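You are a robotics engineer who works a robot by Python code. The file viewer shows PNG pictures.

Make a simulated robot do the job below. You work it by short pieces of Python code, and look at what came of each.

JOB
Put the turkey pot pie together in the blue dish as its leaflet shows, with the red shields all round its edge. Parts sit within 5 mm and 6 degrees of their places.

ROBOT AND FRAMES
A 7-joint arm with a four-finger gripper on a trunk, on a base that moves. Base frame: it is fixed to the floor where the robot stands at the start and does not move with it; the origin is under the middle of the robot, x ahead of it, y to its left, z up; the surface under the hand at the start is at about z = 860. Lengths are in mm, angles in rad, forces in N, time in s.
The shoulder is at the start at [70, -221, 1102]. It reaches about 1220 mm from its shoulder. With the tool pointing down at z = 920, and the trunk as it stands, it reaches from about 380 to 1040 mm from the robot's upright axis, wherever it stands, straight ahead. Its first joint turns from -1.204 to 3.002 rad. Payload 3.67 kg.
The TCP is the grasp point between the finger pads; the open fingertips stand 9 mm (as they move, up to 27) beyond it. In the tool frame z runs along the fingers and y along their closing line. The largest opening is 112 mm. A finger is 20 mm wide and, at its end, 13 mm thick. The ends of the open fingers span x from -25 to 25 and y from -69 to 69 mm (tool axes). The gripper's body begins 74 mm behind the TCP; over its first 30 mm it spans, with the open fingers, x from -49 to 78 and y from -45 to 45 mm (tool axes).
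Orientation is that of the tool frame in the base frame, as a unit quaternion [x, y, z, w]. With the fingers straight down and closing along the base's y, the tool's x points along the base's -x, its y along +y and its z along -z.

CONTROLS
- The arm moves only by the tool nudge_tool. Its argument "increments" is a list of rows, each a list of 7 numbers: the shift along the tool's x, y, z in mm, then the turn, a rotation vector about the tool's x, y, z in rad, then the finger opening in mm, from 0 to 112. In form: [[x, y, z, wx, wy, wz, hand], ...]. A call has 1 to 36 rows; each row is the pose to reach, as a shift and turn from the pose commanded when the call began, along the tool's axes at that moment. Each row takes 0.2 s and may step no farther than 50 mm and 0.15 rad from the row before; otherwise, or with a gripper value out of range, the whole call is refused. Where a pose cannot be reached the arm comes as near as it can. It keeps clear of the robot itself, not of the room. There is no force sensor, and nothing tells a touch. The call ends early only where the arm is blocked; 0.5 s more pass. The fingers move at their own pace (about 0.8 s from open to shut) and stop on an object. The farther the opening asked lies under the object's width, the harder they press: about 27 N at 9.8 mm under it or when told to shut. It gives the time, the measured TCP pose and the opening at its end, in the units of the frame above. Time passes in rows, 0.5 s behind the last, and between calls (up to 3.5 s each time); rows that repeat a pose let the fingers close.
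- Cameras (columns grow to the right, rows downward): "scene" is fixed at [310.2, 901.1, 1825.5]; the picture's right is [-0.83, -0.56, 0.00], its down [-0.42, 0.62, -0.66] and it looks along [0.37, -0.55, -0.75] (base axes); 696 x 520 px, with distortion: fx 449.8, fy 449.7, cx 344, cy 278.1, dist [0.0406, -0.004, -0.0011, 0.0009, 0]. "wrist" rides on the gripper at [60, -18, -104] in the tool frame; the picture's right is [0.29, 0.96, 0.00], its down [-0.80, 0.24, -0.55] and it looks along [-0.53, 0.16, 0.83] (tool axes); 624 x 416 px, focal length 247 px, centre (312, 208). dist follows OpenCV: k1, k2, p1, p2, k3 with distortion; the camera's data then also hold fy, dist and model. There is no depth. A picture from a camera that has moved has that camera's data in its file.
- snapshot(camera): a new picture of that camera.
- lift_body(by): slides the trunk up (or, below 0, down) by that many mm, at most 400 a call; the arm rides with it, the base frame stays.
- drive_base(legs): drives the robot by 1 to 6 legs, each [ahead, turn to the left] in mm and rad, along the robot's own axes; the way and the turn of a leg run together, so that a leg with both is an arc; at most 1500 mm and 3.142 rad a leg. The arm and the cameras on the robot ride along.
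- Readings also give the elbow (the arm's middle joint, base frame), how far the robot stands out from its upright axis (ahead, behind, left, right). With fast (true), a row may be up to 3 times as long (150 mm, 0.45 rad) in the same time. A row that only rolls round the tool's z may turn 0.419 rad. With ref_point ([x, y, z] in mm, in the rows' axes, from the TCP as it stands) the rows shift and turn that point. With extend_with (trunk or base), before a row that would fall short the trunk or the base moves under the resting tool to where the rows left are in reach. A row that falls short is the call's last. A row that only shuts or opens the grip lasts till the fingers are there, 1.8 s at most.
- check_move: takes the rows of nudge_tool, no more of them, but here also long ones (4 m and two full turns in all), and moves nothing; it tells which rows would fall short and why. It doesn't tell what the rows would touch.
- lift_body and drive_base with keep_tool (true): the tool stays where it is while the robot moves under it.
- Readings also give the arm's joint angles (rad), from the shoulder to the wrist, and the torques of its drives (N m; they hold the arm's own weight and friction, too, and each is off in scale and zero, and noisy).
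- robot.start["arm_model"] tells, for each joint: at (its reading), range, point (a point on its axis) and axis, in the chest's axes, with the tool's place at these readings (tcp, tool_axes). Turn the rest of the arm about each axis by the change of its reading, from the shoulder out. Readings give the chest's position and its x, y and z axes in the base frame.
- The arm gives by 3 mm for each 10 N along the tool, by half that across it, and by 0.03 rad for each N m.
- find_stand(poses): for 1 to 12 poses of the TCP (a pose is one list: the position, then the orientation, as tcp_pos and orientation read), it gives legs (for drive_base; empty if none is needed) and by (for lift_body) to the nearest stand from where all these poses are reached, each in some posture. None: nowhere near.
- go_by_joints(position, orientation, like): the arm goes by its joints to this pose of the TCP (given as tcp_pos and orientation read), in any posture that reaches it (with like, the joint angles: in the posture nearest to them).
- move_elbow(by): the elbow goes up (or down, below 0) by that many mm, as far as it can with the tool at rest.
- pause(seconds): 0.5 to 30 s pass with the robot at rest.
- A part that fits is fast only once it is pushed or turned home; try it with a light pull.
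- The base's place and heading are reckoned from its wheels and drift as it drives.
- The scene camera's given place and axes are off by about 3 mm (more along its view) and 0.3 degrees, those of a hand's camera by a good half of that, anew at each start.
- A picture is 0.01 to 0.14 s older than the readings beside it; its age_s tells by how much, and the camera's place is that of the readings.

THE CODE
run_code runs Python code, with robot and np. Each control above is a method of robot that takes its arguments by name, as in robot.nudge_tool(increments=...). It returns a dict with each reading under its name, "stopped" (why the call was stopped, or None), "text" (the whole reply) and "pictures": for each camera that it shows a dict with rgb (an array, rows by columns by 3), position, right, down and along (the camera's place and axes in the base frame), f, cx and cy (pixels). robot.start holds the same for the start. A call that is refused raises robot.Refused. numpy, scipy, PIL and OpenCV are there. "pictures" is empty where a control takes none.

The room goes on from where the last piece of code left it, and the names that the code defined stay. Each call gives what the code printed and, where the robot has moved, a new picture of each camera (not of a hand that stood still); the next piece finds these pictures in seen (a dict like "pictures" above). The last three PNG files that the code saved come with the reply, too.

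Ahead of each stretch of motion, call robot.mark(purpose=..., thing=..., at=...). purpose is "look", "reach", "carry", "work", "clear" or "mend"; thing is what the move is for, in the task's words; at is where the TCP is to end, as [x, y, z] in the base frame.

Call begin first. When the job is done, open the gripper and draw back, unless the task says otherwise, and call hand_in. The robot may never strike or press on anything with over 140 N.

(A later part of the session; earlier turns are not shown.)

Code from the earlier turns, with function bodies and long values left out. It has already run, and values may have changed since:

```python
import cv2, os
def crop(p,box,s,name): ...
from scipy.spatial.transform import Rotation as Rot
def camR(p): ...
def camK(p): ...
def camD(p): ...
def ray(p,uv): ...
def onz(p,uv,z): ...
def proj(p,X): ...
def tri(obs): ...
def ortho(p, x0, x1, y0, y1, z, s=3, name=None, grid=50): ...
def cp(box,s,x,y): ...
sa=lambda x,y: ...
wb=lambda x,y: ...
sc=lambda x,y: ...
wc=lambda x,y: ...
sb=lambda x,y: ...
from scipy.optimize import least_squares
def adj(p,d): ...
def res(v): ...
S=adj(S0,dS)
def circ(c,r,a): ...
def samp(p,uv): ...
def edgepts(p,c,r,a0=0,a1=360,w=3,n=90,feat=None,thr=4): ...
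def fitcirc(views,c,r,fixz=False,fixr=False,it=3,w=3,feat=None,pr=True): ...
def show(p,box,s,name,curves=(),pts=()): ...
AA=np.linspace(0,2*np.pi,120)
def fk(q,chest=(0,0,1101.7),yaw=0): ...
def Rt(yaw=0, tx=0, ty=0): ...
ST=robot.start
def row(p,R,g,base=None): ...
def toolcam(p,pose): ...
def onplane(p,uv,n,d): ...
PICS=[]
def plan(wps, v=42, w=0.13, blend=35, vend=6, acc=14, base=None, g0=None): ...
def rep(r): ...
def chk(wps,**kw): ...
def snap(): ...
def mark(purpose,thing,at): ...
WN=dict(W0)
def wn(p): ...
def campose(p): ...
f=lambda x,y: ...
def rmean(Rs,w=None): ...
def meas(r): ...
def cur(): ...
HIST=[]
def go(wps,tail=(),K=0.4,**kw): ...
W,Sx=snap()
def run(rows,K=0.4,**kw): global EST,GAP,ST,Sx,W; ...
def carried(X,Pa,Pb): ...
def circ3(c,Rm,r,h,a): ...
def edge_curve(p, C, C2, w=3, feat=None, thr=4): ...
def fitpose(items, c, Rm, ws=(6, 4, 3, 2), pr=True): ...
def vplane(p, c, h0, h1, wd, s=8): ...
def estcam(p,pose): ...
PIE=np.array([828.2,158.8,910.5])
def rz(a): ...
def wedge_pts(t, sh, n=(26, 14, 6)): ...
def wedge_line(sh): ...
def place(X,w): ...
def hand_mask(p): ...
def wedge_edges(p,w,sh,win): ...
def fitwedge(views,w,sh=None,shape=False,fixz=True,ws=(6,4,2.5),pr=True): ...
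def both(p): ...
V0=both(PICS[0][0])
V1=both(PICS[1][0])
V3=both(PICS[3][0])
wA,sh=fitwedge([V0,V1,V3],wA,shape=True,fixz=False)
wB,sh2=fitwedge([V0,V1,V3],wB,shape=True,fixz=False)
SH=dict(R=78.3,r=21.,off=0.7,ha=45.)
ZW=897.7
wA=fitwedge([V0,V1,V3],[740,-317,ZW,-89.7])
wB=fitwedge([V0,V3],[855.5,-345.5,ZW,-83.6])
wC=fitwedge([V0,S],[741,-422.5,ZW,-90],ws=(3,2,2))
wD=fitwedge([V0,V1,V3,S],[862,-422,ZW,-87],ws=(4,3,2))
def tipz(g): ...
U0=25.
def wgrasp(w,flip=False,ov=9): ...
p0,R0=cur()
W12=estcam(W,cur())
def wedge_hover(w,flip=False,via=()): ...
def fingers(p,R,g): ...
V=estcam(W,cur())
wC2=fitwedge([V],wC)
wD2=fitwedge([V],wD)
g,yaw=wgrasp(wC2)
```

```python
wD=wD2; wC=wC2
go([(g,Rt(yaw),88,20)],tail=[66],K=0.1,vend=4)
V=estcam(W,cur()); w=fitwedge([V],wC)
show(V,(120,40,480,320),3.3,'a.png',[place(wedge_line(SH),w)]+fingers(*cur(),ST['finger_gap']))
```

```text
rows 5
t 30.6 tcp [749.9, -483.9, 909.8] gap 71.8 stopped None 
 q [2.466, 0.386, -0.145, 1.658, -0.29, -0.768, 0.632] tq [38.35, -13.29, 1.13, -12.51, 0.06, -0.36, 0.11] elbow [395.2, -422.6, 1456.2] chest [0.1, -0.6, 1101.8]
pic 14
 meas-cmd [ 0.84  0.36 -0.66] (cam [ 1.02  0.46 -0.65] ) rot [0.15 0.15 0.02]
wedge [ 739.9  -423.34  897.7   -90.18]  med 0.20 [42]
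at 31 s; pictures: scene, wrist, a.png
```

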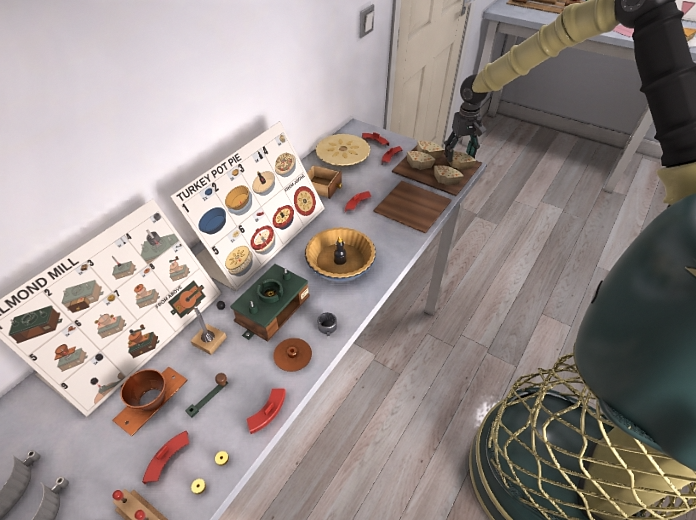

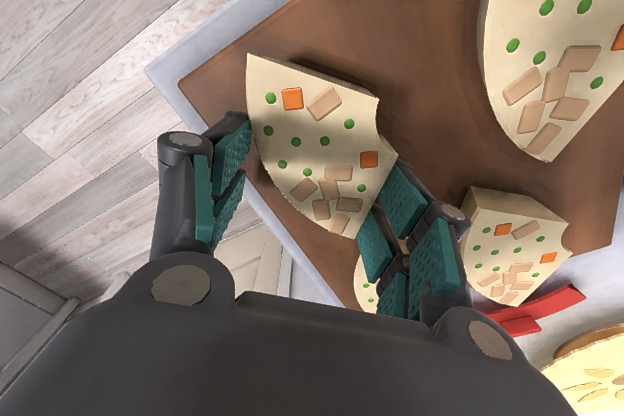

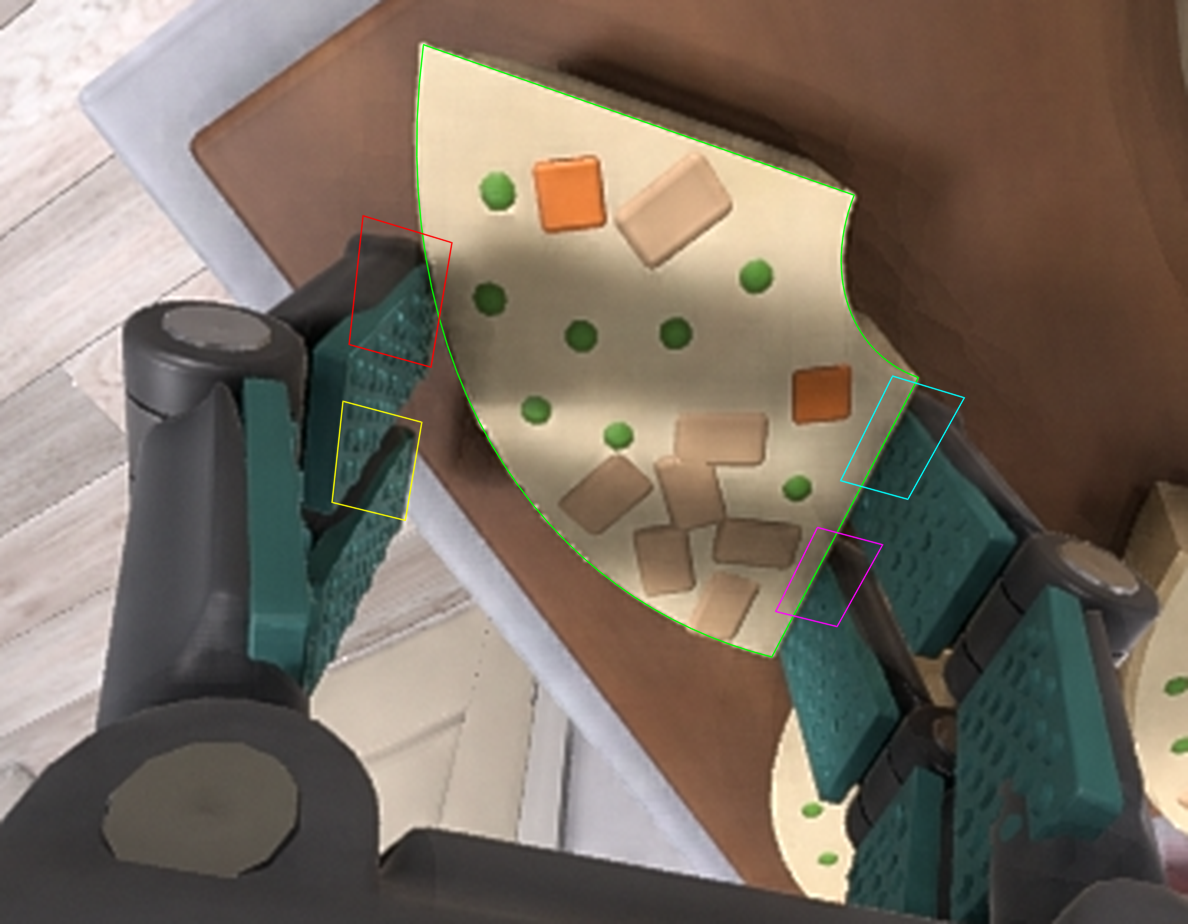

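```python
print(onplane(WN,cp((120,40),3.3,422,268),[0,1,0],-36.5),onplane(WN,cp((120,40),3.3,422,268),[1,0,0],23.3))
def inhand(w):
    p,R=cur(); return R.T@(np.array(w[:3])-p),R.T@rz(w[3])
def fit6(p,t,Rm,ws=(5,3,2)):
    # full pose of the wedge top in the frame of picture p
    for win in ws:
        e,nn,ok=edge_curve(p,wedge_pts(0,SH)@Rm.T+t,wedge_pts(.5,SH)@Rm.T+t,win,feat=[.33,.33,.33],thr=8)
        m=hand_mask(p); ii=np.clip(np.round(e).astype(int),0,[623,415]); ok&=~m[ii[:,1],ii[:,0]]
        f=lambda v:np.r_[((proj(p,wedge_pts(0,SH)@(Rot.from_rotvec(v[3:]).as_matrix()@Rm).T+t+v[:3])-e)*nn).sum(1)[ok],v[:3]*.02,v[3:]*1]
        o=least_squares(f,np.zeros(6),loss='cauchy',f_scale=.5); t=t+o.x[:3]; Rm=Rot.from_rotvec(o.x[3:]).as_matrix()@Rm
    print('in hand',t,'axis',np.degrees(np.arctan2(Rm[1,0],Rm[0,0])).round(2),'normal',np.round(Rm[:,2],3).tolist(),'med %.2f'%np.median(np.abs(o.fun[:-6])),ok.sum())
    return t,Rm
hT,hR=fit6(wn(W),*inhand(w))
p0,R0=cur()
mark('carry','filling wedge',[PIE[0]+50,PIE[1]-38,934])
go([(p0+[0,0,50],R0,66,18)],K=0.1,acc=8,vend=12)
hT2,hR2=fit6(wn(W),hT,hR)
show(wn(W),(120,40,480,320),3.3,'a.png',[wedge_line(SH)@hR.T+hT,wedge_line(SH)@hR2.T+hT2])
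```

```text
[ 25.56 -36.5    4.51] [ 23.3  -37.74  11.73]
in hand [49.57 36.53 10.41] axis -134.52 normal [-0.021, -0.019, -1.0] med 0.14 42
rows 4
t 31.8 tcp [748.8, -484.2, 960.7] gap 71.8 stopped None 
 q [2.534, 0.379, -0.148, 1.648, -0.291, -0.845, 0.634] tq [38.25, -14.4, 1.57, -13.71, 0.19, -0.22, 0.12] elbow [374.7, -418.7, 1475.2] chest [0.2, -0.4, 1101.8]
pic 15
 meas-cmd [-0.65  0.66  1.27] (cam [-0.78  1.4   2.24] ) rot [ 0.04  0.1  -0.01]
in hand [49.54 36.42  9.87] axis -134.56 normal [-0.027, -0.03, -0.999] med 0.10 43
at 32 s; pictures: scene, wrist, a.png
```

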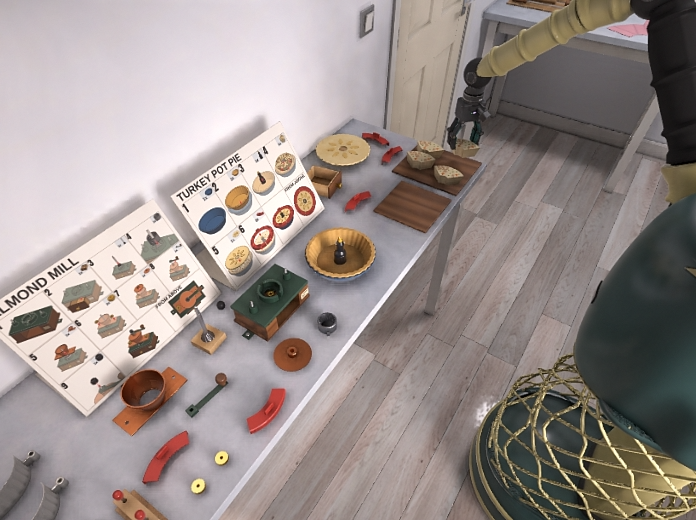

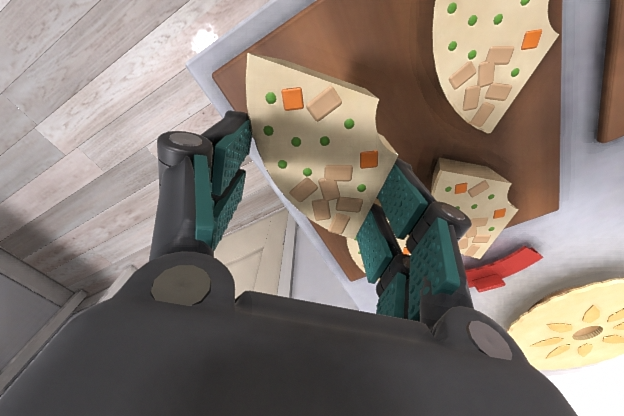

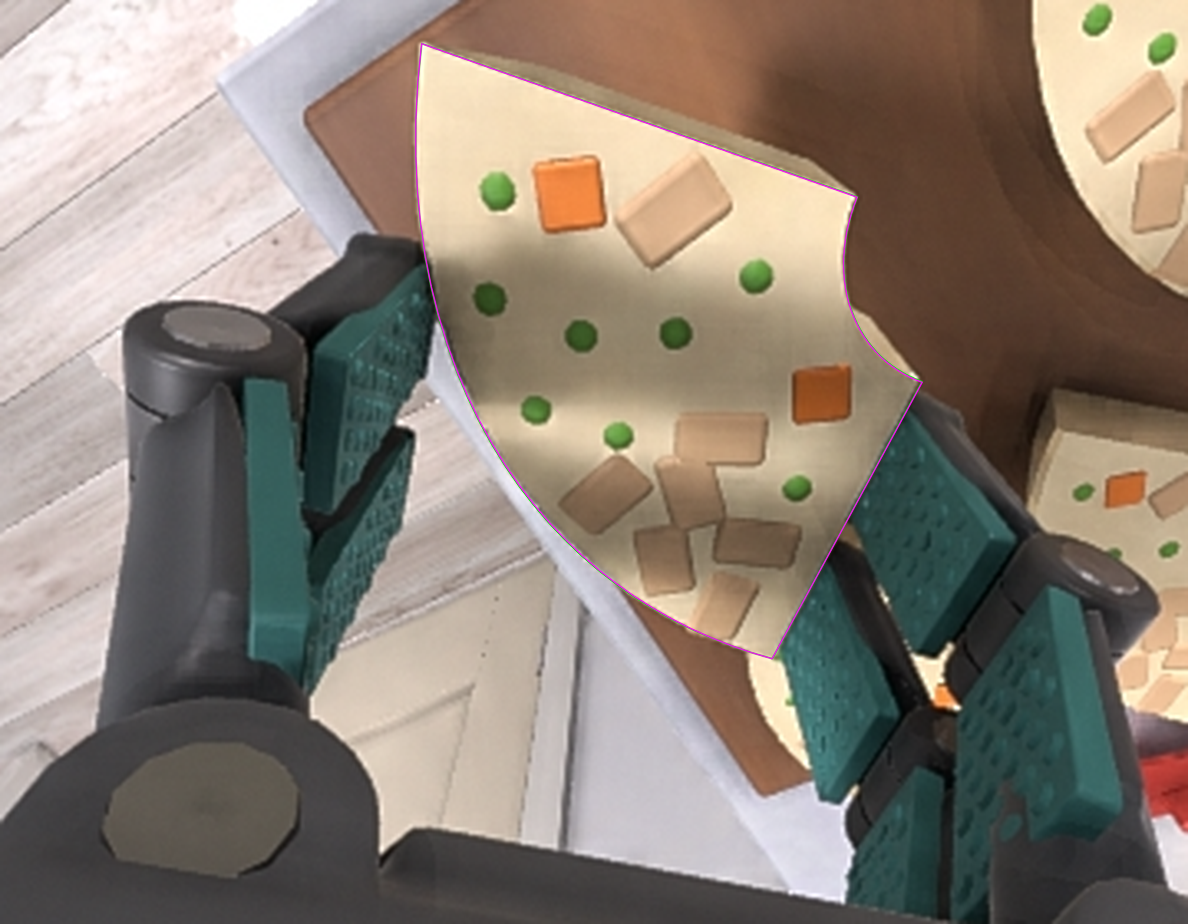

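```python
def fitwedge_hand(p,t,Rm):
    # level wedge at a known depth, in the tool frame
    for win in(4,2.5,2):
        e,nn,ok=edge_curve(p,wedge_pts(0,SH)@Rm.T+t,wedge_pts(.5,SH)@Rm.T+t,win,feat=[.33,.33,.33],thr=8)
        m=hand_mask(p); ii=np.clip(np.round(e).astype(int),0,[623,415]); ok&=~m[ii[:,1],ii[:,0]]
        f=lambda v:np.r_[((proj(p,wedge_pts(0,SH)@(rz(v[3])@Rm).T+t+v[:3])-e)*nn).sum(1)[ok],v*.02]
        o=least_squares(f,np.zeros(4),loss='cauchy',f_scale=.5); t=t+o.x[:3]; Rm=rz(o.x[3])@Rm
    print('level in hand',t,'axis',np.degrees(np.arctan2(Rm[1,0],Rm[0,0])).round(2),'med %.2f'%np.median(np.abs(o.fun[:-4])),ok.sum())
    return t,Rm
def levelR(Rm): return rz(np.degrees(np.arctan2(Rm[1,0],Rm[0,0])))@np.diag([1.,-1,-1])
hT,hR=fitwedge_hand(wn(W),hT2,levelR(hR2))
def slot_pose(ax,out,z,c=None):
    c=PIE if c is None else c
    R=rz(ax)@hR.T; p=np.array(c)+rz(ax)[:,0]*out-R@hT; p[2]=z; return p,R
p,R=slot_pose(-45,3.5,972); print(p,Rot.from_matrix(R@Rt(0).T).as_euler('zyx',degrees=True))
p0,R0=cur()
go([(p0+[6,40,14],Rt(-42),66),(p+[0,-50,3],R,66),(p,R,66,25)],K=0.1,acc=9,blend=60)
def pie_look(V,arcs_floor,arcs_rim=None):
    out=[]
    if arcs_floor: out.append(fitcirc([(V,arcs_floor)],[PIE[0],PIE[1],869.3],69.3,fixz=True,fixr=True,w=3)[0])
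    if arcs_rim: out.append(fitcirc([(V,arcs_rim)],PIE,88.8,fixz=True,fixr=True,w=3)[0])
    return out
V=estcam(W,cur()); hT,hR=fitwedge_hand(wn(W),hT,hR)
pie_look(V,[(30,200)],[(20,110)])
show(V,(100,0,600,320),2.6,'a.png',[circ([PIE[0],PIE[1],869.3],69.3,AA),circ(PIE,88.8,AA),circ([829.2,158.4,869.3],18.4,AA),(wedge_line(SH)@hR.T+hT)@cur()[1].T+cur()[0]])
```

```text
level in hand [49.5  36.71 12.5 ] axis -134.56 med 0.22 43
[880.45 120.   972.  ] [ 0.44  0.   -0.  ]
rows 19
t 36.0 tcp [881.5, 119.4, 970.8] gap 71.8 stopped None 
 q [2.22, -0.213, 0.419, 1.133, -0.234, -1.096, 0.522] tq [48.7, 12.19, 1.3, -16.03, 0.18, -0.08, 0.11] elbow [492.7, -96.0, 1380.0] chest [-0.3, -0.4, 1100.8]
pic 16
 meas-cmd [ 0.65  0.09 -0.06] (cam [0.25 0.79 1.08] ) rot [ 0.13 -0.06 -0.08]
level in hand [49.59 36.73 12.19] axis -133.79 med 0.27 26
c [827.18 160.27 869.3 ] r 69.3 med px 0.19 [38]
c [827.55 159.71 910.5 ] r 88.8 med px 0.79 [30]
at 36 s; pictures: scene, wrist, a.png
```

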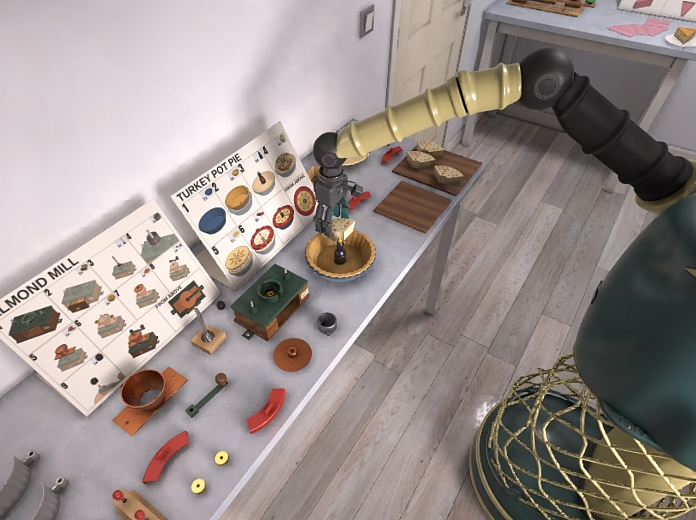

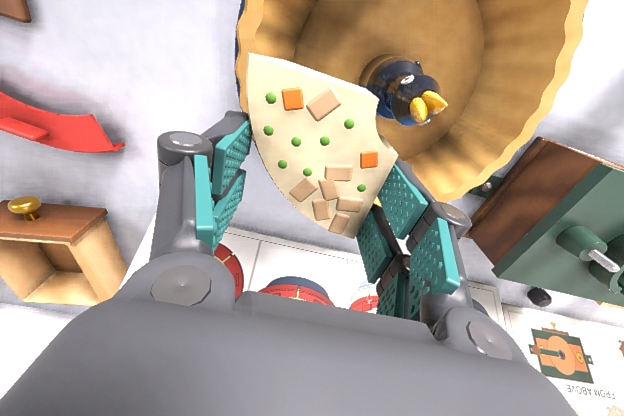

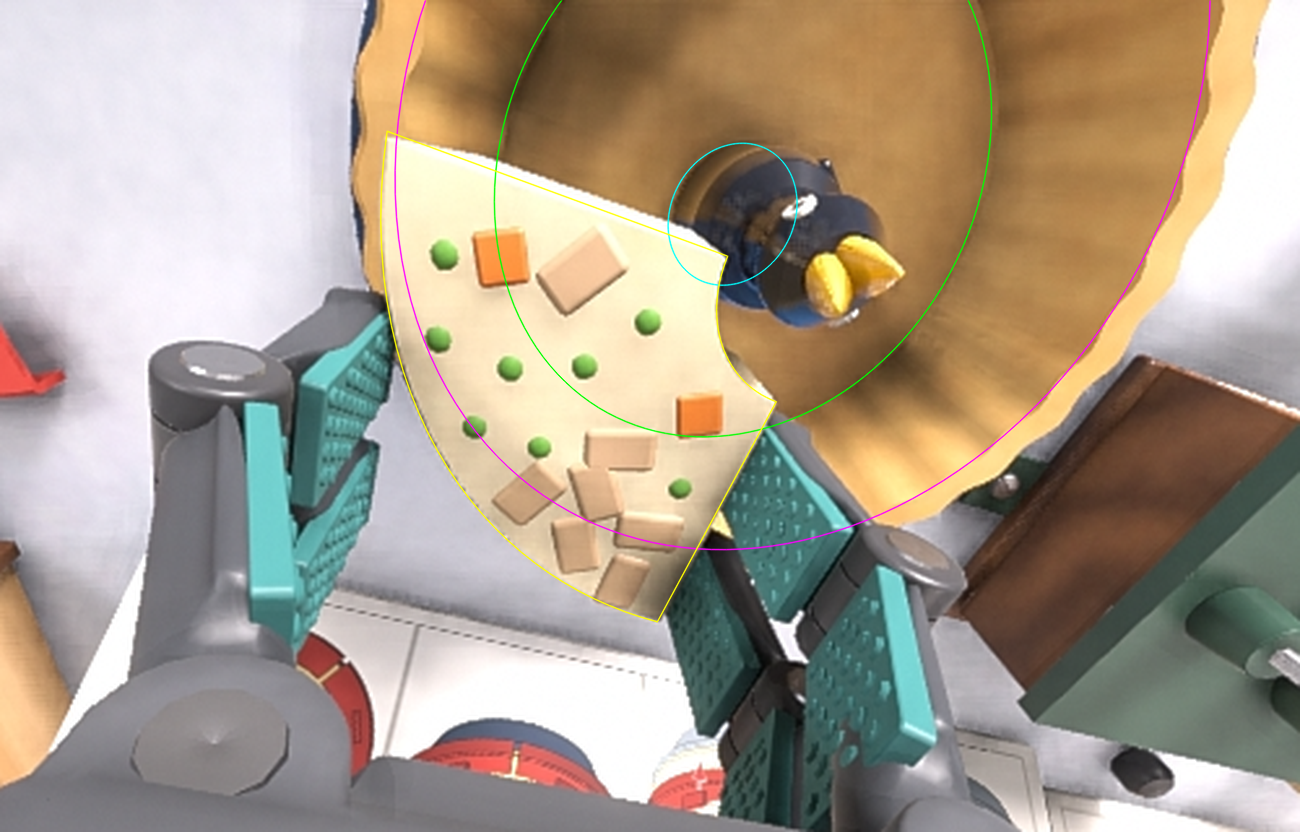

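```python
hT=np.array([49.5,36.7,12.5]); hR=rz(-134.56)@np.diag([1.,-1,-1])
p,R=slot_pose(-45,2.0,934.0,[827.5,159.8,0])
go([(p,R,66,14)],K=0.1,acc=5,vend=3)
V=estcam(W,cur()); c=pie_look(V,[(40,200)],[(20,100)])
print('apex',cur()[0]+cur()[1]@hT)
show(V,(100,0,600,320),2.6,'a.png',[circ(c[0],69.3,AA),circ(c[0]+[0,0,41.5],88.8,AA),(wedge_line(SH)@hR.T+hT)@cur()[1].T+cur()[0]])
crop(Sx,(290,180,390,300),8,'b.png')
```

```text
rows 4
t 37.3 tcp [879.2, 121.4, 934.4] gap 71.8 stopped None 
 q [2.182, -0.216, 0.417, 1.147, -0.257, -1.049, 0.538] tq [47.48, 11.01, 0.84, -15.75, 0.17, 0.13, 0.14] elbow [503.0, -95.3, 1363.8] chest [-0.0, 0.5, 1101.2]
pic 17
 meas-cmd [ 0.5  -0.64  0.43] (cam [ 0.49 -0.6   0.46] ) rot [ 0.05 -0.11 -0.08]
c [827.66 160.48 869.3 ] r 69.3 med px 0.60 [35]
c [826.61 159.98 910.5 ] r 88.8 med px 0.95 [25]
apex [828.97 158.33 921.54]
at 37 s; pictures: scene, wrist, a.png, b.png
```

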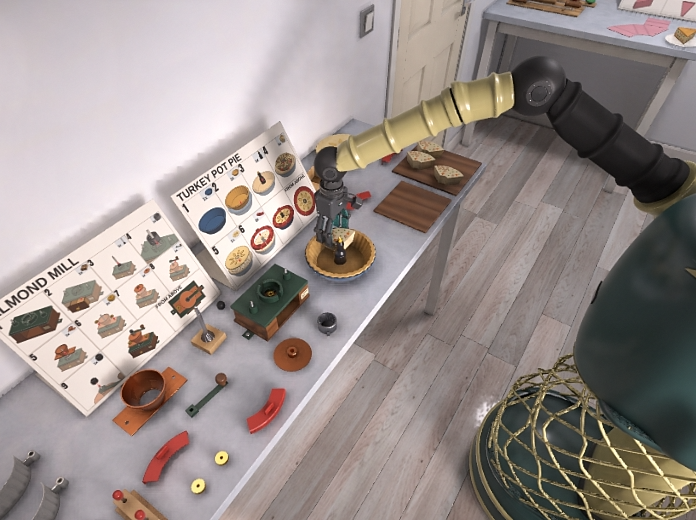

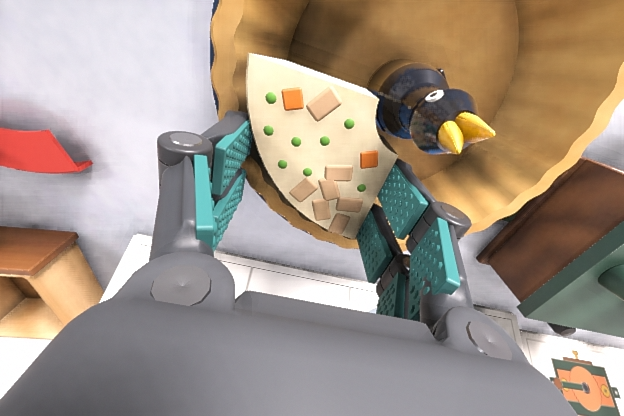

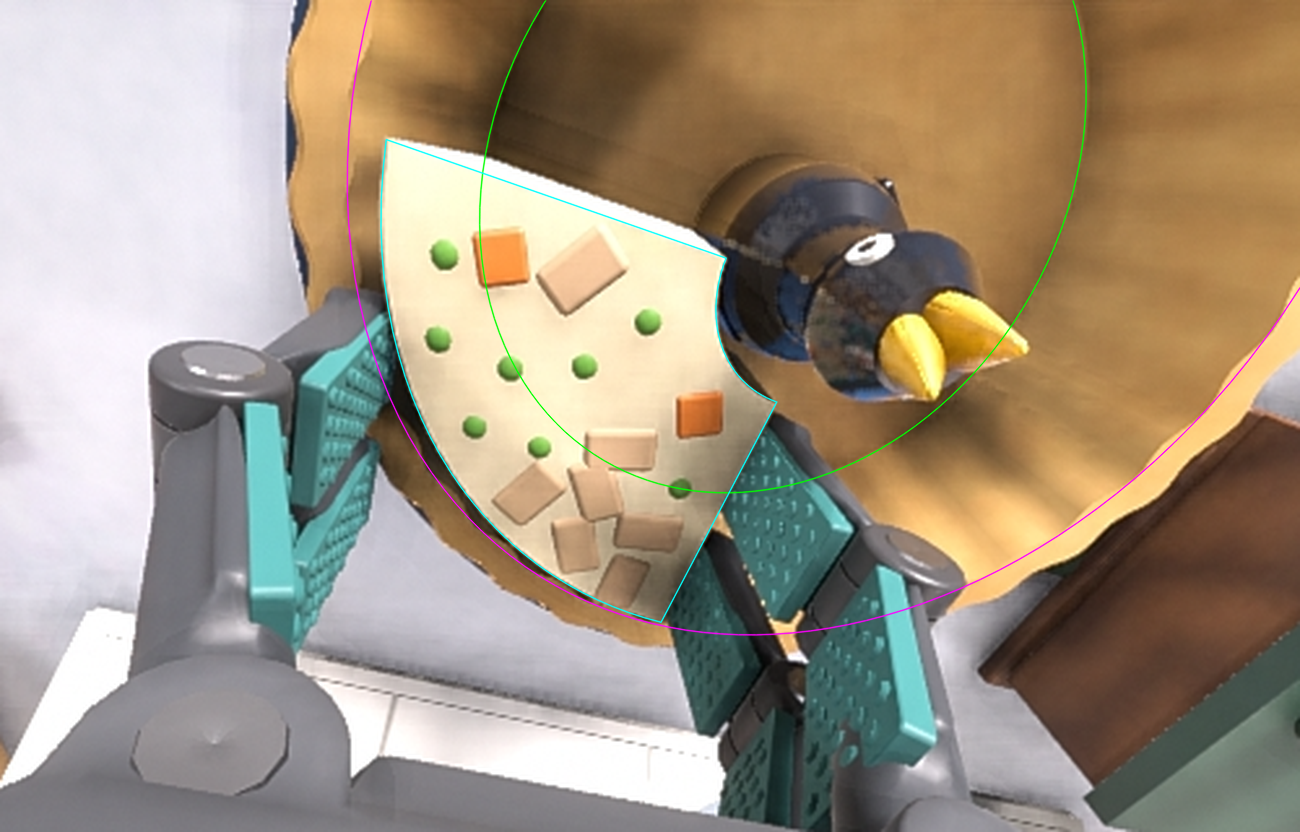

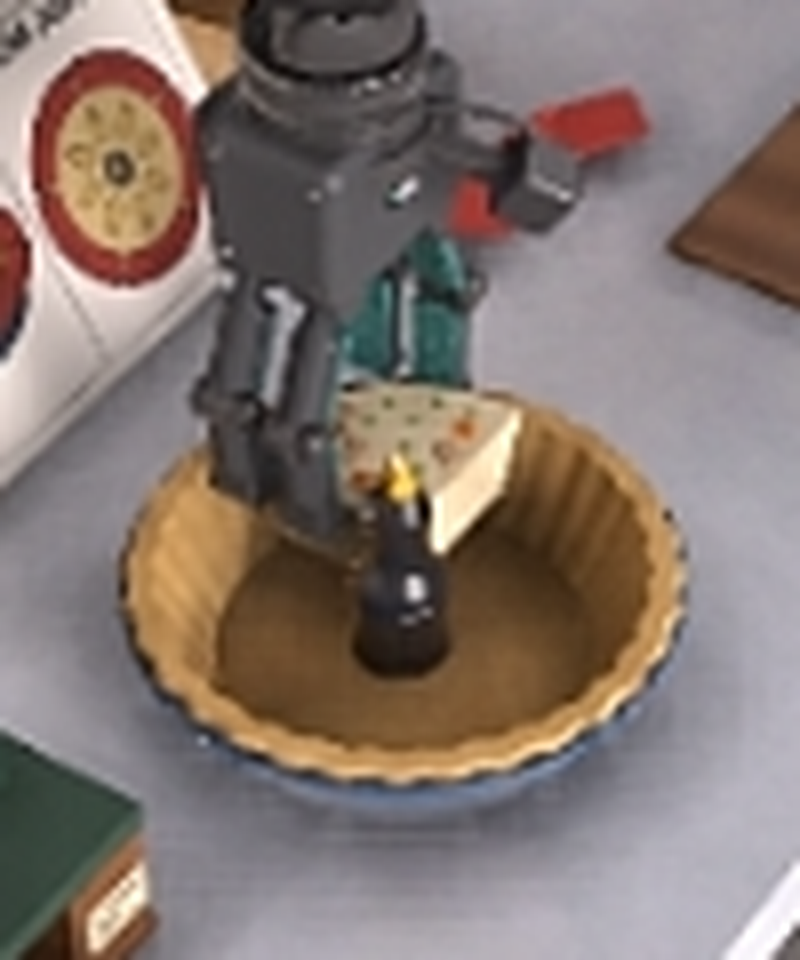

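```python
def release_up(g,dz,thing,g2=None):
    p0,R0=cur(); mark('clear',thing,p0+[0,0,dz])
    run([[0,0,0,0,0,0,g]]+plan([(p0+[0,0,dz],R0,g2 or g,28)],g0=g,vend=20),K=0.1)
release_up(86,62,'filling wedge')
V=estcam(W,cur()); c=pie_look(V,[(40,200)],[(20,100)])
ZP=902.2
s1=fitwedge([V],[829,158.3,ZP,-45],ws=(8,5,3,2))
show(V,(100,0,600,320),2.6,'a.png',[circ(c[0],69.3,AA),circ(c[0]+[0,0,41.5],88.8,AA),place(wedge_line(SH),s1)])
```

```text
t 38.8 tcp [877.5, 121.4, 994.9] gap 86.1 stopped None 
 q [2.243, -0.209, 0.431, 1.124, -0.234, -1.129, 0.527] tq [47.49, 12.58, 1.04, -16.12, 0.11, -0.23, 0.11] elbow [489.0, -98.7, 1389.9] chest [0.2, 0.3, 1101.1]
pic 18
 meas-cmd [-0.45  0.02 -0.95] (cam [ 0.34  0.64 -0.75] ) rot [ 0.04  0.04 -0.08]
c [828.41 159.5  869.3 ] r 69.3 med px 0.13 [38]
c [829.27 158.88 910.5 ] r 88.8 med px 0.61 [24]
wedge [828.78 157.37 902.2  -47.16]  med 0.24 [57]
at 39 s; pictures: scene, wrist, a.png
```

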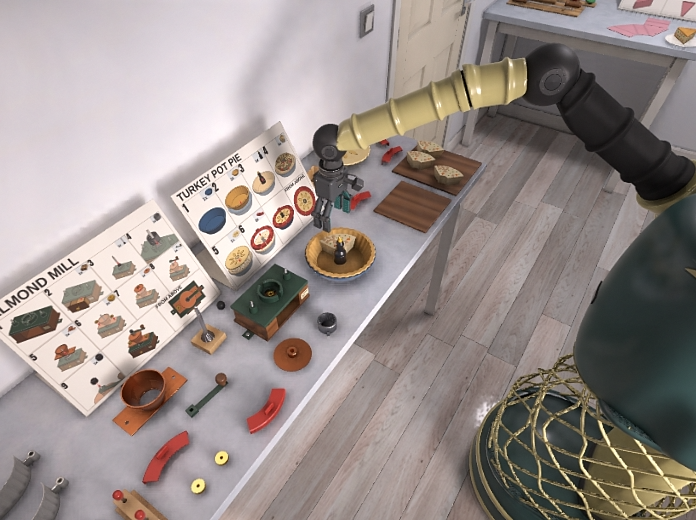

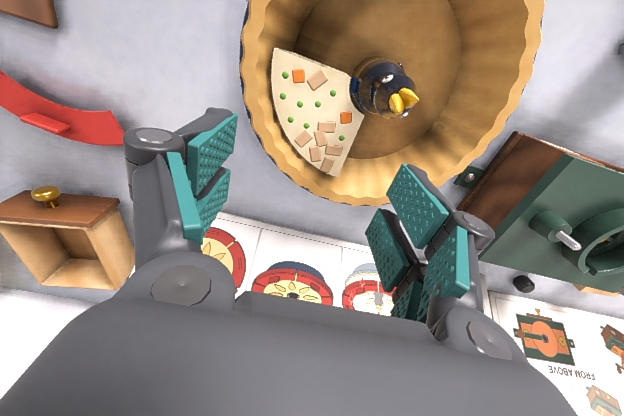

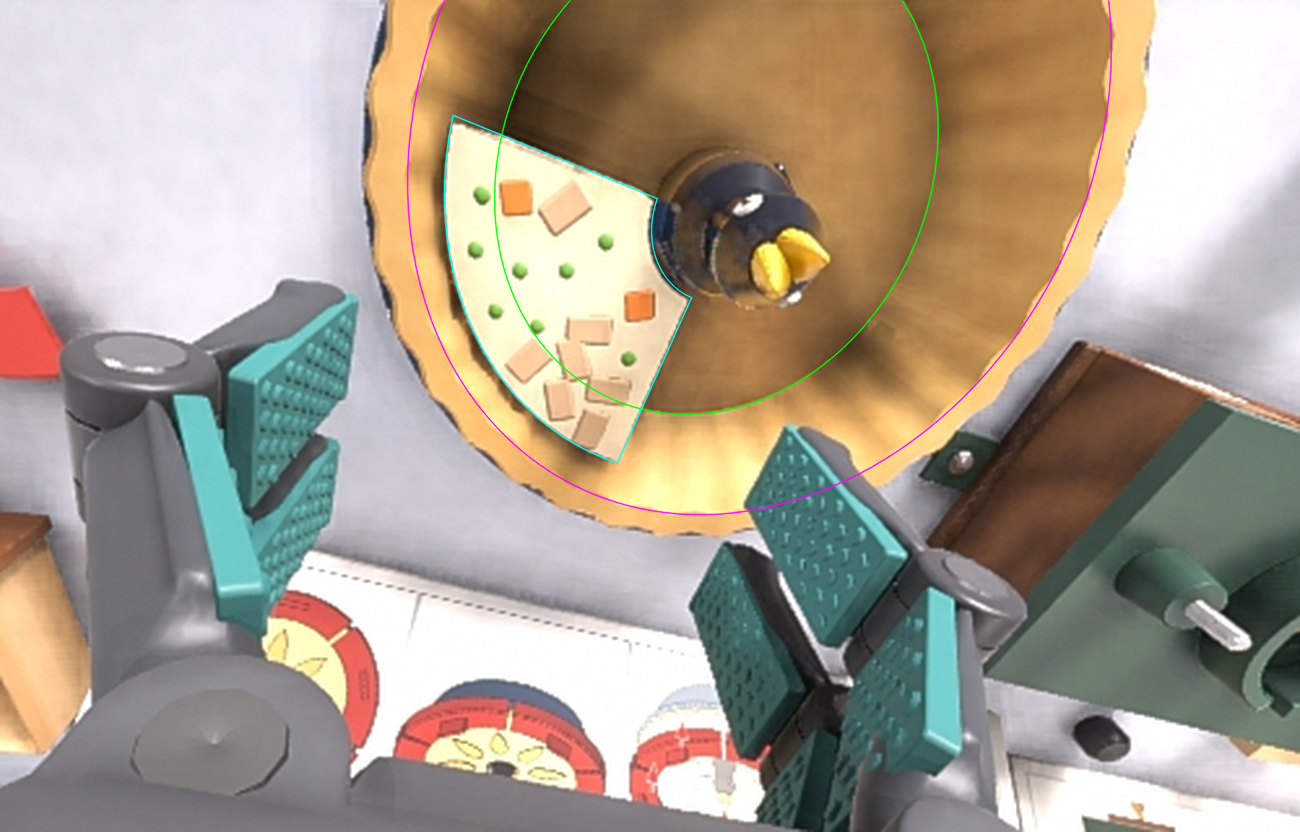

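```python
from scipy import ndimage as ndi
def blobs(p):
    im=p['rgb'].astype(float); r,g,b=im[...,0],im[...,1],im[...,2]; out=[]
    for kind,m in(('p',(g>r*1.08)&(g>b*1.45)&(g>40)),('c',(r>g*1.5)&(r>b*2.9)&(r>110))):
        lab,n=ndi.label(m)
        for i,sl in enumerate(ndi.find_objects(lab)):
            mm=lab[sl]==i+1
            if 5<=mm.sum()<=1500:
                cy,cx=ndi.center_of_mass(mm); out.append((kind,cx+sl[1].start,cy+sl[0].start))
    return out
V13=estcam(PICS[13][0],HIST[[len(HIST)-1-(len(PICS)-1-13)][0]][:2])
wC13=fitwedge([V13],wC)
FE=[]
for k,x,y in blobs(V13):
    X=rz(wC13[3]).T@(onz(V13,[x,y],ZW+1)-wC13[:3])
    if 22<np.hypot(*X[:2])<77 and abs(np.arctan2(X[1],X[0]))<0.75: FE.append((k,X))
print(len(FE),[(k,X.round(1).tolist()) for k,X in FE])
FK=[k for k,X in FE]; FX=np.array([X for k,X in FE])
def fitfeat(p,w,fixz=True,tol=(10,5,3),pr=True):
    B=blobs(p); w=np.array(w,float)
    for t in tol:
        u=proj(p,place(FX,w)); I=[];U=[]
        for i in range(len(FX)):
            c=[(np.hypot(x-u[i,0],y-u[i,1]),x,y) for k,x,y in B if k==FK[i]]
            if c and min(c)[0]<t: I.append(i);U.append(min(c)[1:])
        if len(I)<3: print('few',len(I)); return w
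        m=np.array([1,1,0 if fixz else 1,1])
        o=least_squares(lambda v:np.r_[(proj(p,place(FX[I],w+v*m))-U).ravel(),v*.01],np.zeros(4),loss='cauchy',f_scale=.6); w=w+o.x*m
    if pr: print('feat',w,len(I),'med %.2f'%np.median(np.abs(o.fun[:-4])))
    return w
s1=fitfeat(V,s1); fitfeat(V,s1,False)
for i in(14,15,16,17):
    q=estcam(PICS[i][0],(np.zeros(3),Rt(0))); fitfeat(q,[-49.5,36.7,-12.5,-45.4],False)
g,yaw=wedge_hover(wA)
go([(np.array([815,-130,994]),Rt(-25),88),(g+[0,0,52],Rt(yaw),90)],K=0.12,blend=120)
V=estcam(W,cur()); wA=fitwedge([V],wA); fitfeat(V,wA); fitfeat(V,wB); wD=fitwedge([V],wD)
g,yaw=wgrasp(wA)
show(V,(0,0,624,330),2,'a.png',[place(wedge_line(SH),w) for w in(wA,wB,wD)]+fingers(g,Rt(yaw),90))
```

```text
wedge [ 740.09 -422.38  897.7   -89.75]  med 0.12 [60]
10 [('p', [56.6, -36.7, 1.0]), ('p', [31.0, -10.9, 1.0]), ('p', [65.3, -25.6, 1.0]), ('p', [56.6, -15.0, 1.0]), ('p', [44.4, -8.9, 1.0]), ('p', [68.3, -8.4, 1.0]), ('p', [59.3, 1.1, 1.0]), ('p', [38.4, 22.8, 1.0]), ('c', [48.5, -31.7, 1.0]), ('c', [29.2, 9.5, 1.0])]
feat [829.31 156.81 902.2  -46.31] 10 med 0.19
feat [829.66 156.9  900.21 -46.33] 10 med 0.09
feat [-49.67  36.6  -11.92 -45.4 ] 10 med 0.13
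feat [-49.65  36.59 -12.08 -45.4 ] 10 med 0.12
feat [-49.8   36.52 -12.13 -45.26] 10 med 0.15
feat [-49.87  36.48 -11.99 -45.21] 10 med 0.14
rows 15
t 42.3 tcp [749.7, -380.1, 961.9] gap 88.6 stopped None 
 q [2.541, 0.26, -0.07, 1.737, -0.244, -0.792, 0.747] tq [37.96, -8.81, 0.54, -13.46, 0.05, -0.19, 0.17] elbow [381.6, -357.7, 1498.0] chest [0.5, -0.0, 1102.6]
pic 19
 meas-cmd [ 0.76  0.3  -0.14] (cam [0.77 1.61 0.29] ) rot [-0.06 -0.06 -0.01]
wedge [ 738.42 -318.08  897.7   -89.53]  med 0.13 [60]
feat [ 738.47 -318.07  897.7   -89.6 ] 10 med 0.06
feat [ 853.31 -346.48  897.7   -83.34] 9 med 0.07
wedge [ 861.87 -423.16  897.7   -89.59]  med 0.16 [38]
at 42 s; pictures: scene, wrist, a.png
```

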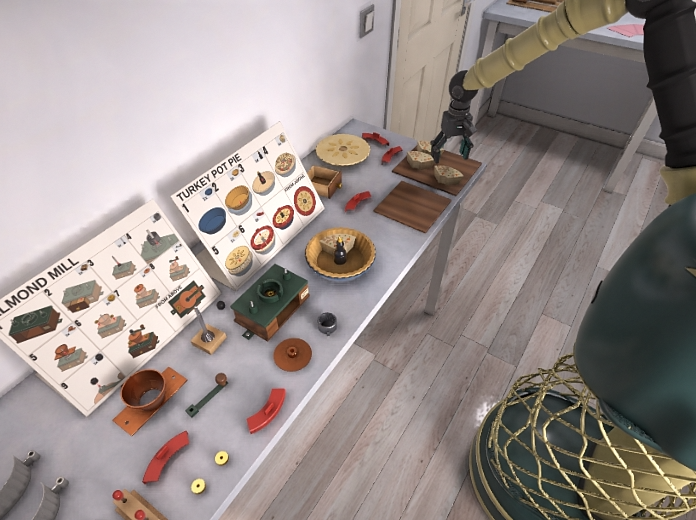

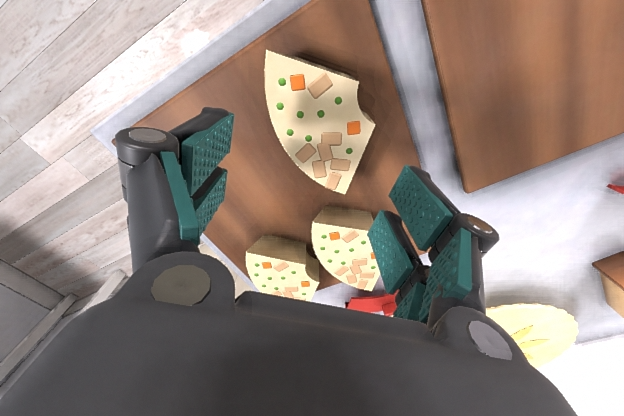

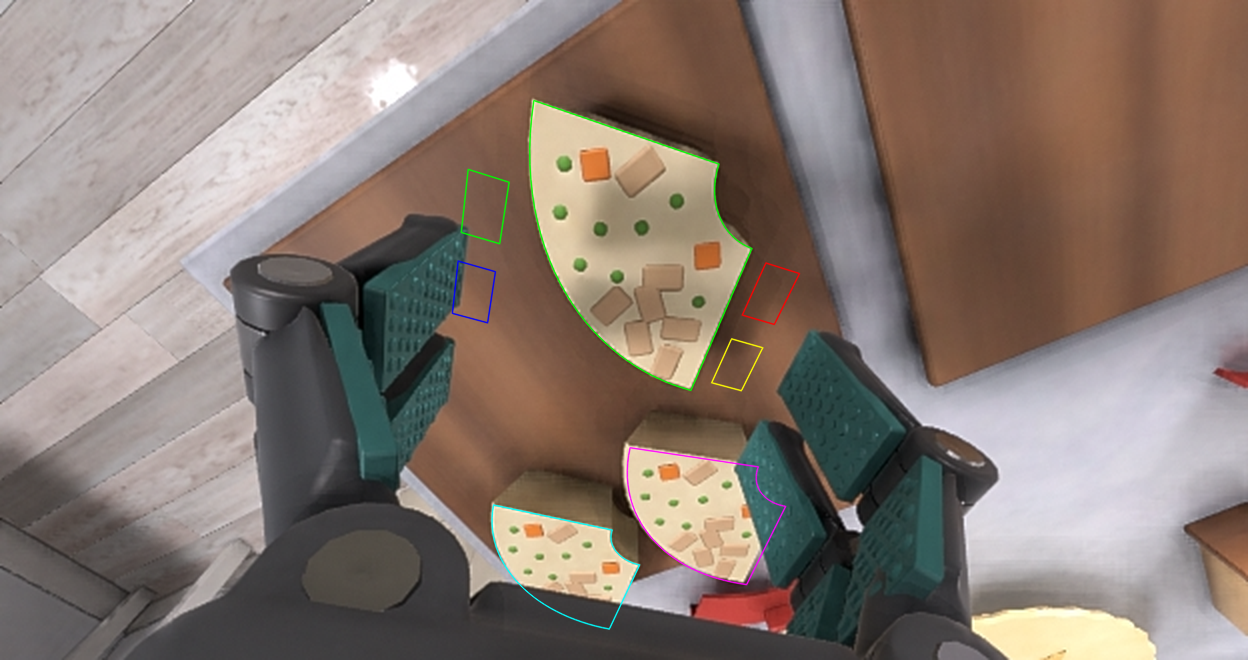

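```python
def hand_feat(w):
    # level wedge in the tool frame, from its peas and carrots
    p,R=cur(); t=R.T@(np.array(w[:3])-p); Rm=R.T@rz(w[3]); R0=Rt(0)
    q=estcam(W,(np.zeros(3),R0)); A=R0@Rm
    x=fitfeat(q,np.r_[R0@t,np.degrees(np.arctan2(A[1,0],A[0,0]))],False)
    return R0.T@x[:3],R0.T@rz(x[3])
def held_w():
    p,R=cur(); A=R@hR; return np.r_[p+R@hT,np.degrees(np.arctan2(A[1,0],A[0,0]))]
go([(g,Rt(yaw),88,20)],tail=[66],K=0.1,vend=4)
hT,hR=hand_feat(wA)
assert 69.5<ST['finger_gap']<75
PIE=np.array([828.0,159.5,910.5])
p,R=slot_pose(-135.8,4,975); print(p)
p0,R0=cur(); mark('carry','filling wedge',[p[0],p[1],934])
go([(p0+[0,0,55],R0,66,20),(p+[0,-50,3],R,66),(p,R,66,25)],K=0.1,acc=9,blend=35)
hT,hR=hand_feat(held_w())
V=estcam(W,cur()); c=pie_look(V,[(-10,170)],[(130,200)]); s=fitfeat(V,s1)
show(V,(100,0,600,320),2.6,'a.png',[circ(c[0],69.3,AA),circ(c[0]+[0,0,41.5],88.8,AA),place(wedge_line(SH),s),place(wedge_line(SH),held_w())])
```

```text
rows 5
t 43.8 tcp [747.6, -380.0, 911.1] gap 71.8 stopped None 
 q [2.475, 0.264, -0.073, 1.752, -0.244, -0.71, 0.744] tq [38.29, -7.71, 0.22, -11.88, 0.03, -0.34, 0.12] elbow [407.9, -360.2, 1474.2] chest [0.4, -0.3, 1102.6]
pic 20
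 meas-cmd [-0.15  0.79  0.46] (cam [-0.11  1.73  0.28] ) rot [ 0.13 -0.08 -0.14]
feat [-49.23  36.7  -13.14 -45.58] 10 med 0.07
[788.25 107.62 975.  ]
rows 18
t 47.9 tcp [788.1, 107.7, 975.5] gap 71.8 stopped None 
 q [2.412, -0.244, 0.377, 1.454, -0.101, -0.935, 2.077] tq [42.67, 15.0, -1.26, -15.15, 0.18, -0.03, 0.15] elbow [429.8, -79.3, 1454.3] chest [0.5, 0.2, 1102.1]
pic 21
 meas-cmd [-0.06  0.2   0.58] (cam [0.03 0.31 0.65] ) rot [-0.34  0.04 -0.06]
feat [-49.09  36.74 -12.9  -45.79] 10 med 0.17
c [825.64 159.23 869.3 ] r 69.3 med px 0.08 [27]
c [824.74 157.38 910.5 ] r 88.8 med px 0.38 [10]
feat [826.05 157.01 902.2  -46.94] 4 med 0.21
at 48 s; pictures: scene, wrist, a.png
```

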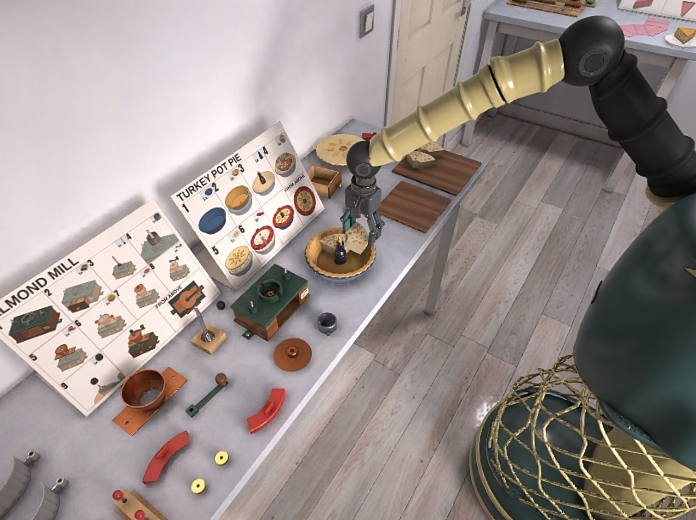

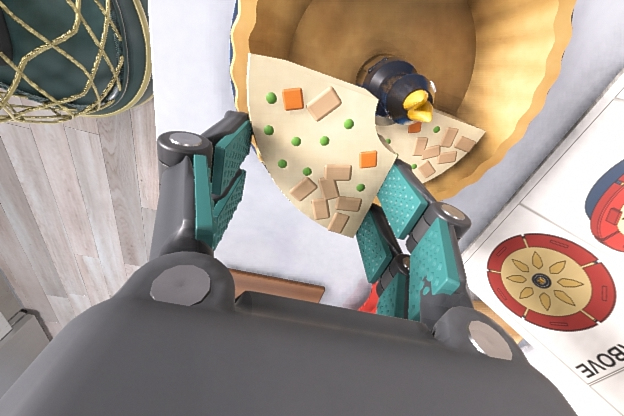

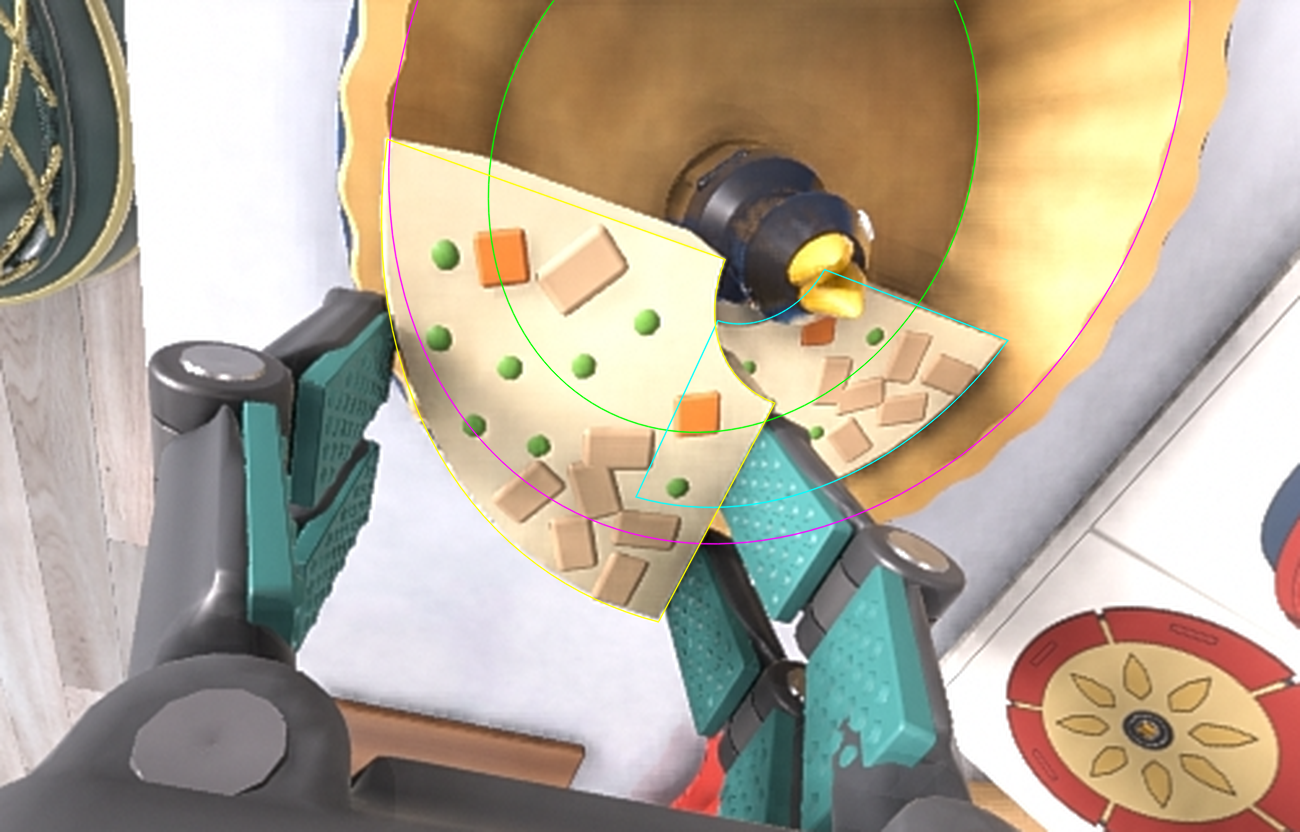

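```python
p,R=slot_pose(-135.8,1.5,934.0,[826.0,159.3,0])
go([(p,R,66,14)],K=0.1,acc=5,vend=3)
hT,hR=hand_feat(held_w())
V=estcam(W,cur()); c=pie_look(V,[(-30,110)],[(-40,-10),(140,190)]); s=fitfeat(V,s); print(held_w())
show(V,(100,0,600,320),2.6,'a.png',[circ(c[0],69.3,AA),circ(c[0]+[0,0,41.5],88.8,AA),place(wedge_line(SH),s),place(wedge_line(SH),held_w())])
```

```text
rows 5
t 49.1 tcp [788.8, 108.6, 933.9] gap 71.8 stopped None 
 q [2.367, -0.253, 0.37, 1.464, -0.115, -0.881, 2.087] tq [42.18, 14.26, -0.31, -13.96, 0.23, -0.1, 0.1] elbow [445.1, -77.0, 1436.5] chest [-0.6, -0.4, 1101.5]
pic 22
 meas-cmd [ 0.65  0.3  -0.18] (cam [ 0.67  1.18 -0.27] ) rot [-0.34  0.17 -0.19]
feat [-49.11  36.69 -13.02 -45.74] 10 med 0.19
c [825.36 160.24 869.3 ] r 69.3 med px 0.32 [28]
c [825.83 159.24 910.5 ] r 88.8 med px 0.28 [13]
few 1
[ 824.94  158.28  920.92 -135.77]
at 49 s; pictures: scene, wrist, a.png
```

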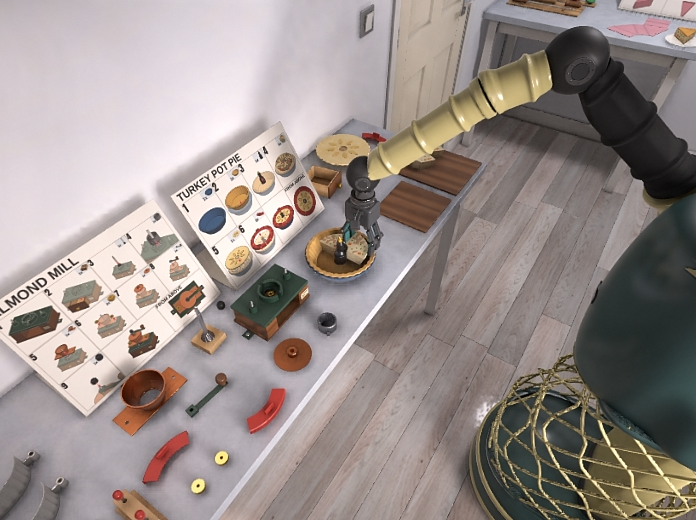

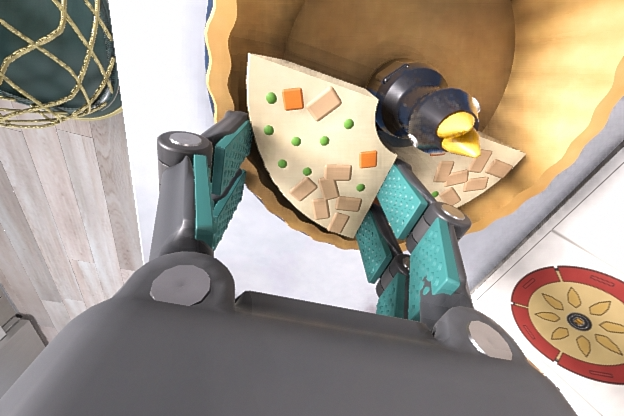

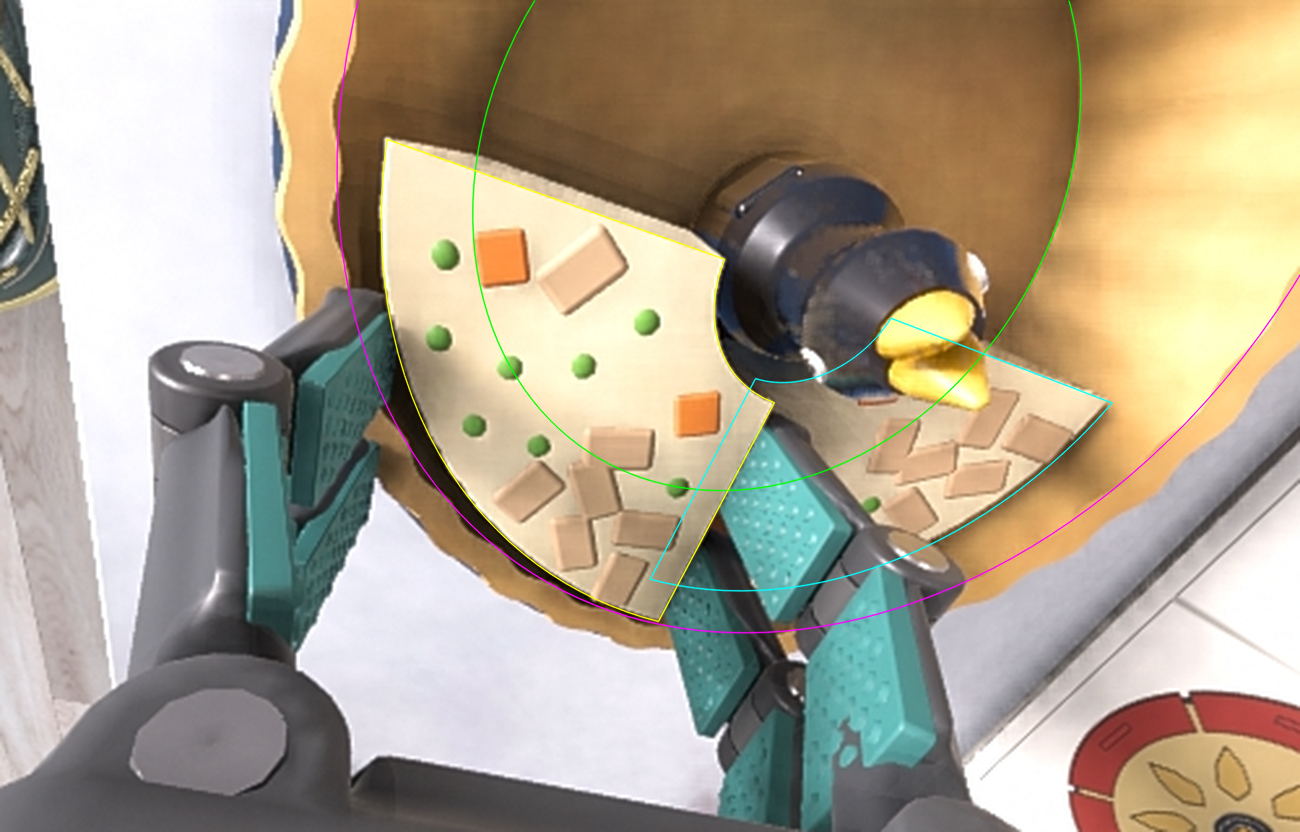

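```python
release_up(86,62,'filling wedge')
V=estcam(W,cur()); c=pie_look(V,[(0,170)],[(-60,10),(140,250)])
a=fitfeat(V,s); b=fitfeat(V,[824.5,158,ZP,-136.5])
show(V,(100,0,600,320),2.6,'a.png',[circ(c[0],69.3,AA),circ(c[0]+[0,0,41.5],88.8,AA),place(wedge_line(SH),a),place(wedge_line(SH),b)])
crop(V,(430,190,624,400),5,'b.png')
```

```text
t 50.6 tcp [789.7, 109.6, 995.6] gap 86.1 stopped None 
 q [2.429, -0.23, 0.394, 1.44, -0.113, -0.97, 2.079] tq [41.59, 14.23, -0.64, -15.29, 0.23, -0.2, 0.13] elbow [422.1, -89.3, 1460.8] chest [-0.4, -0.8, 1102.0]
pic 23
 meas-cmd [1.02 0.58 0.01] (cam [0.57 0.75 0.4 ] ) rot [-0.15  0.21  0.18]
c [825.39 158.67 869.3 ] r 69.3 med px 0.09 [26]
c [824.72 159.97 910.5 ] r 88.8 med px 0.57 [45]
feat [825.35 157.03 902.2  -46.68] 9 med 0.19
feat [ 823.98  159.61  902.2  -136.79] 10 med 0.20
at 51 s; pictures: scene, wrist, a.png, b.png
```

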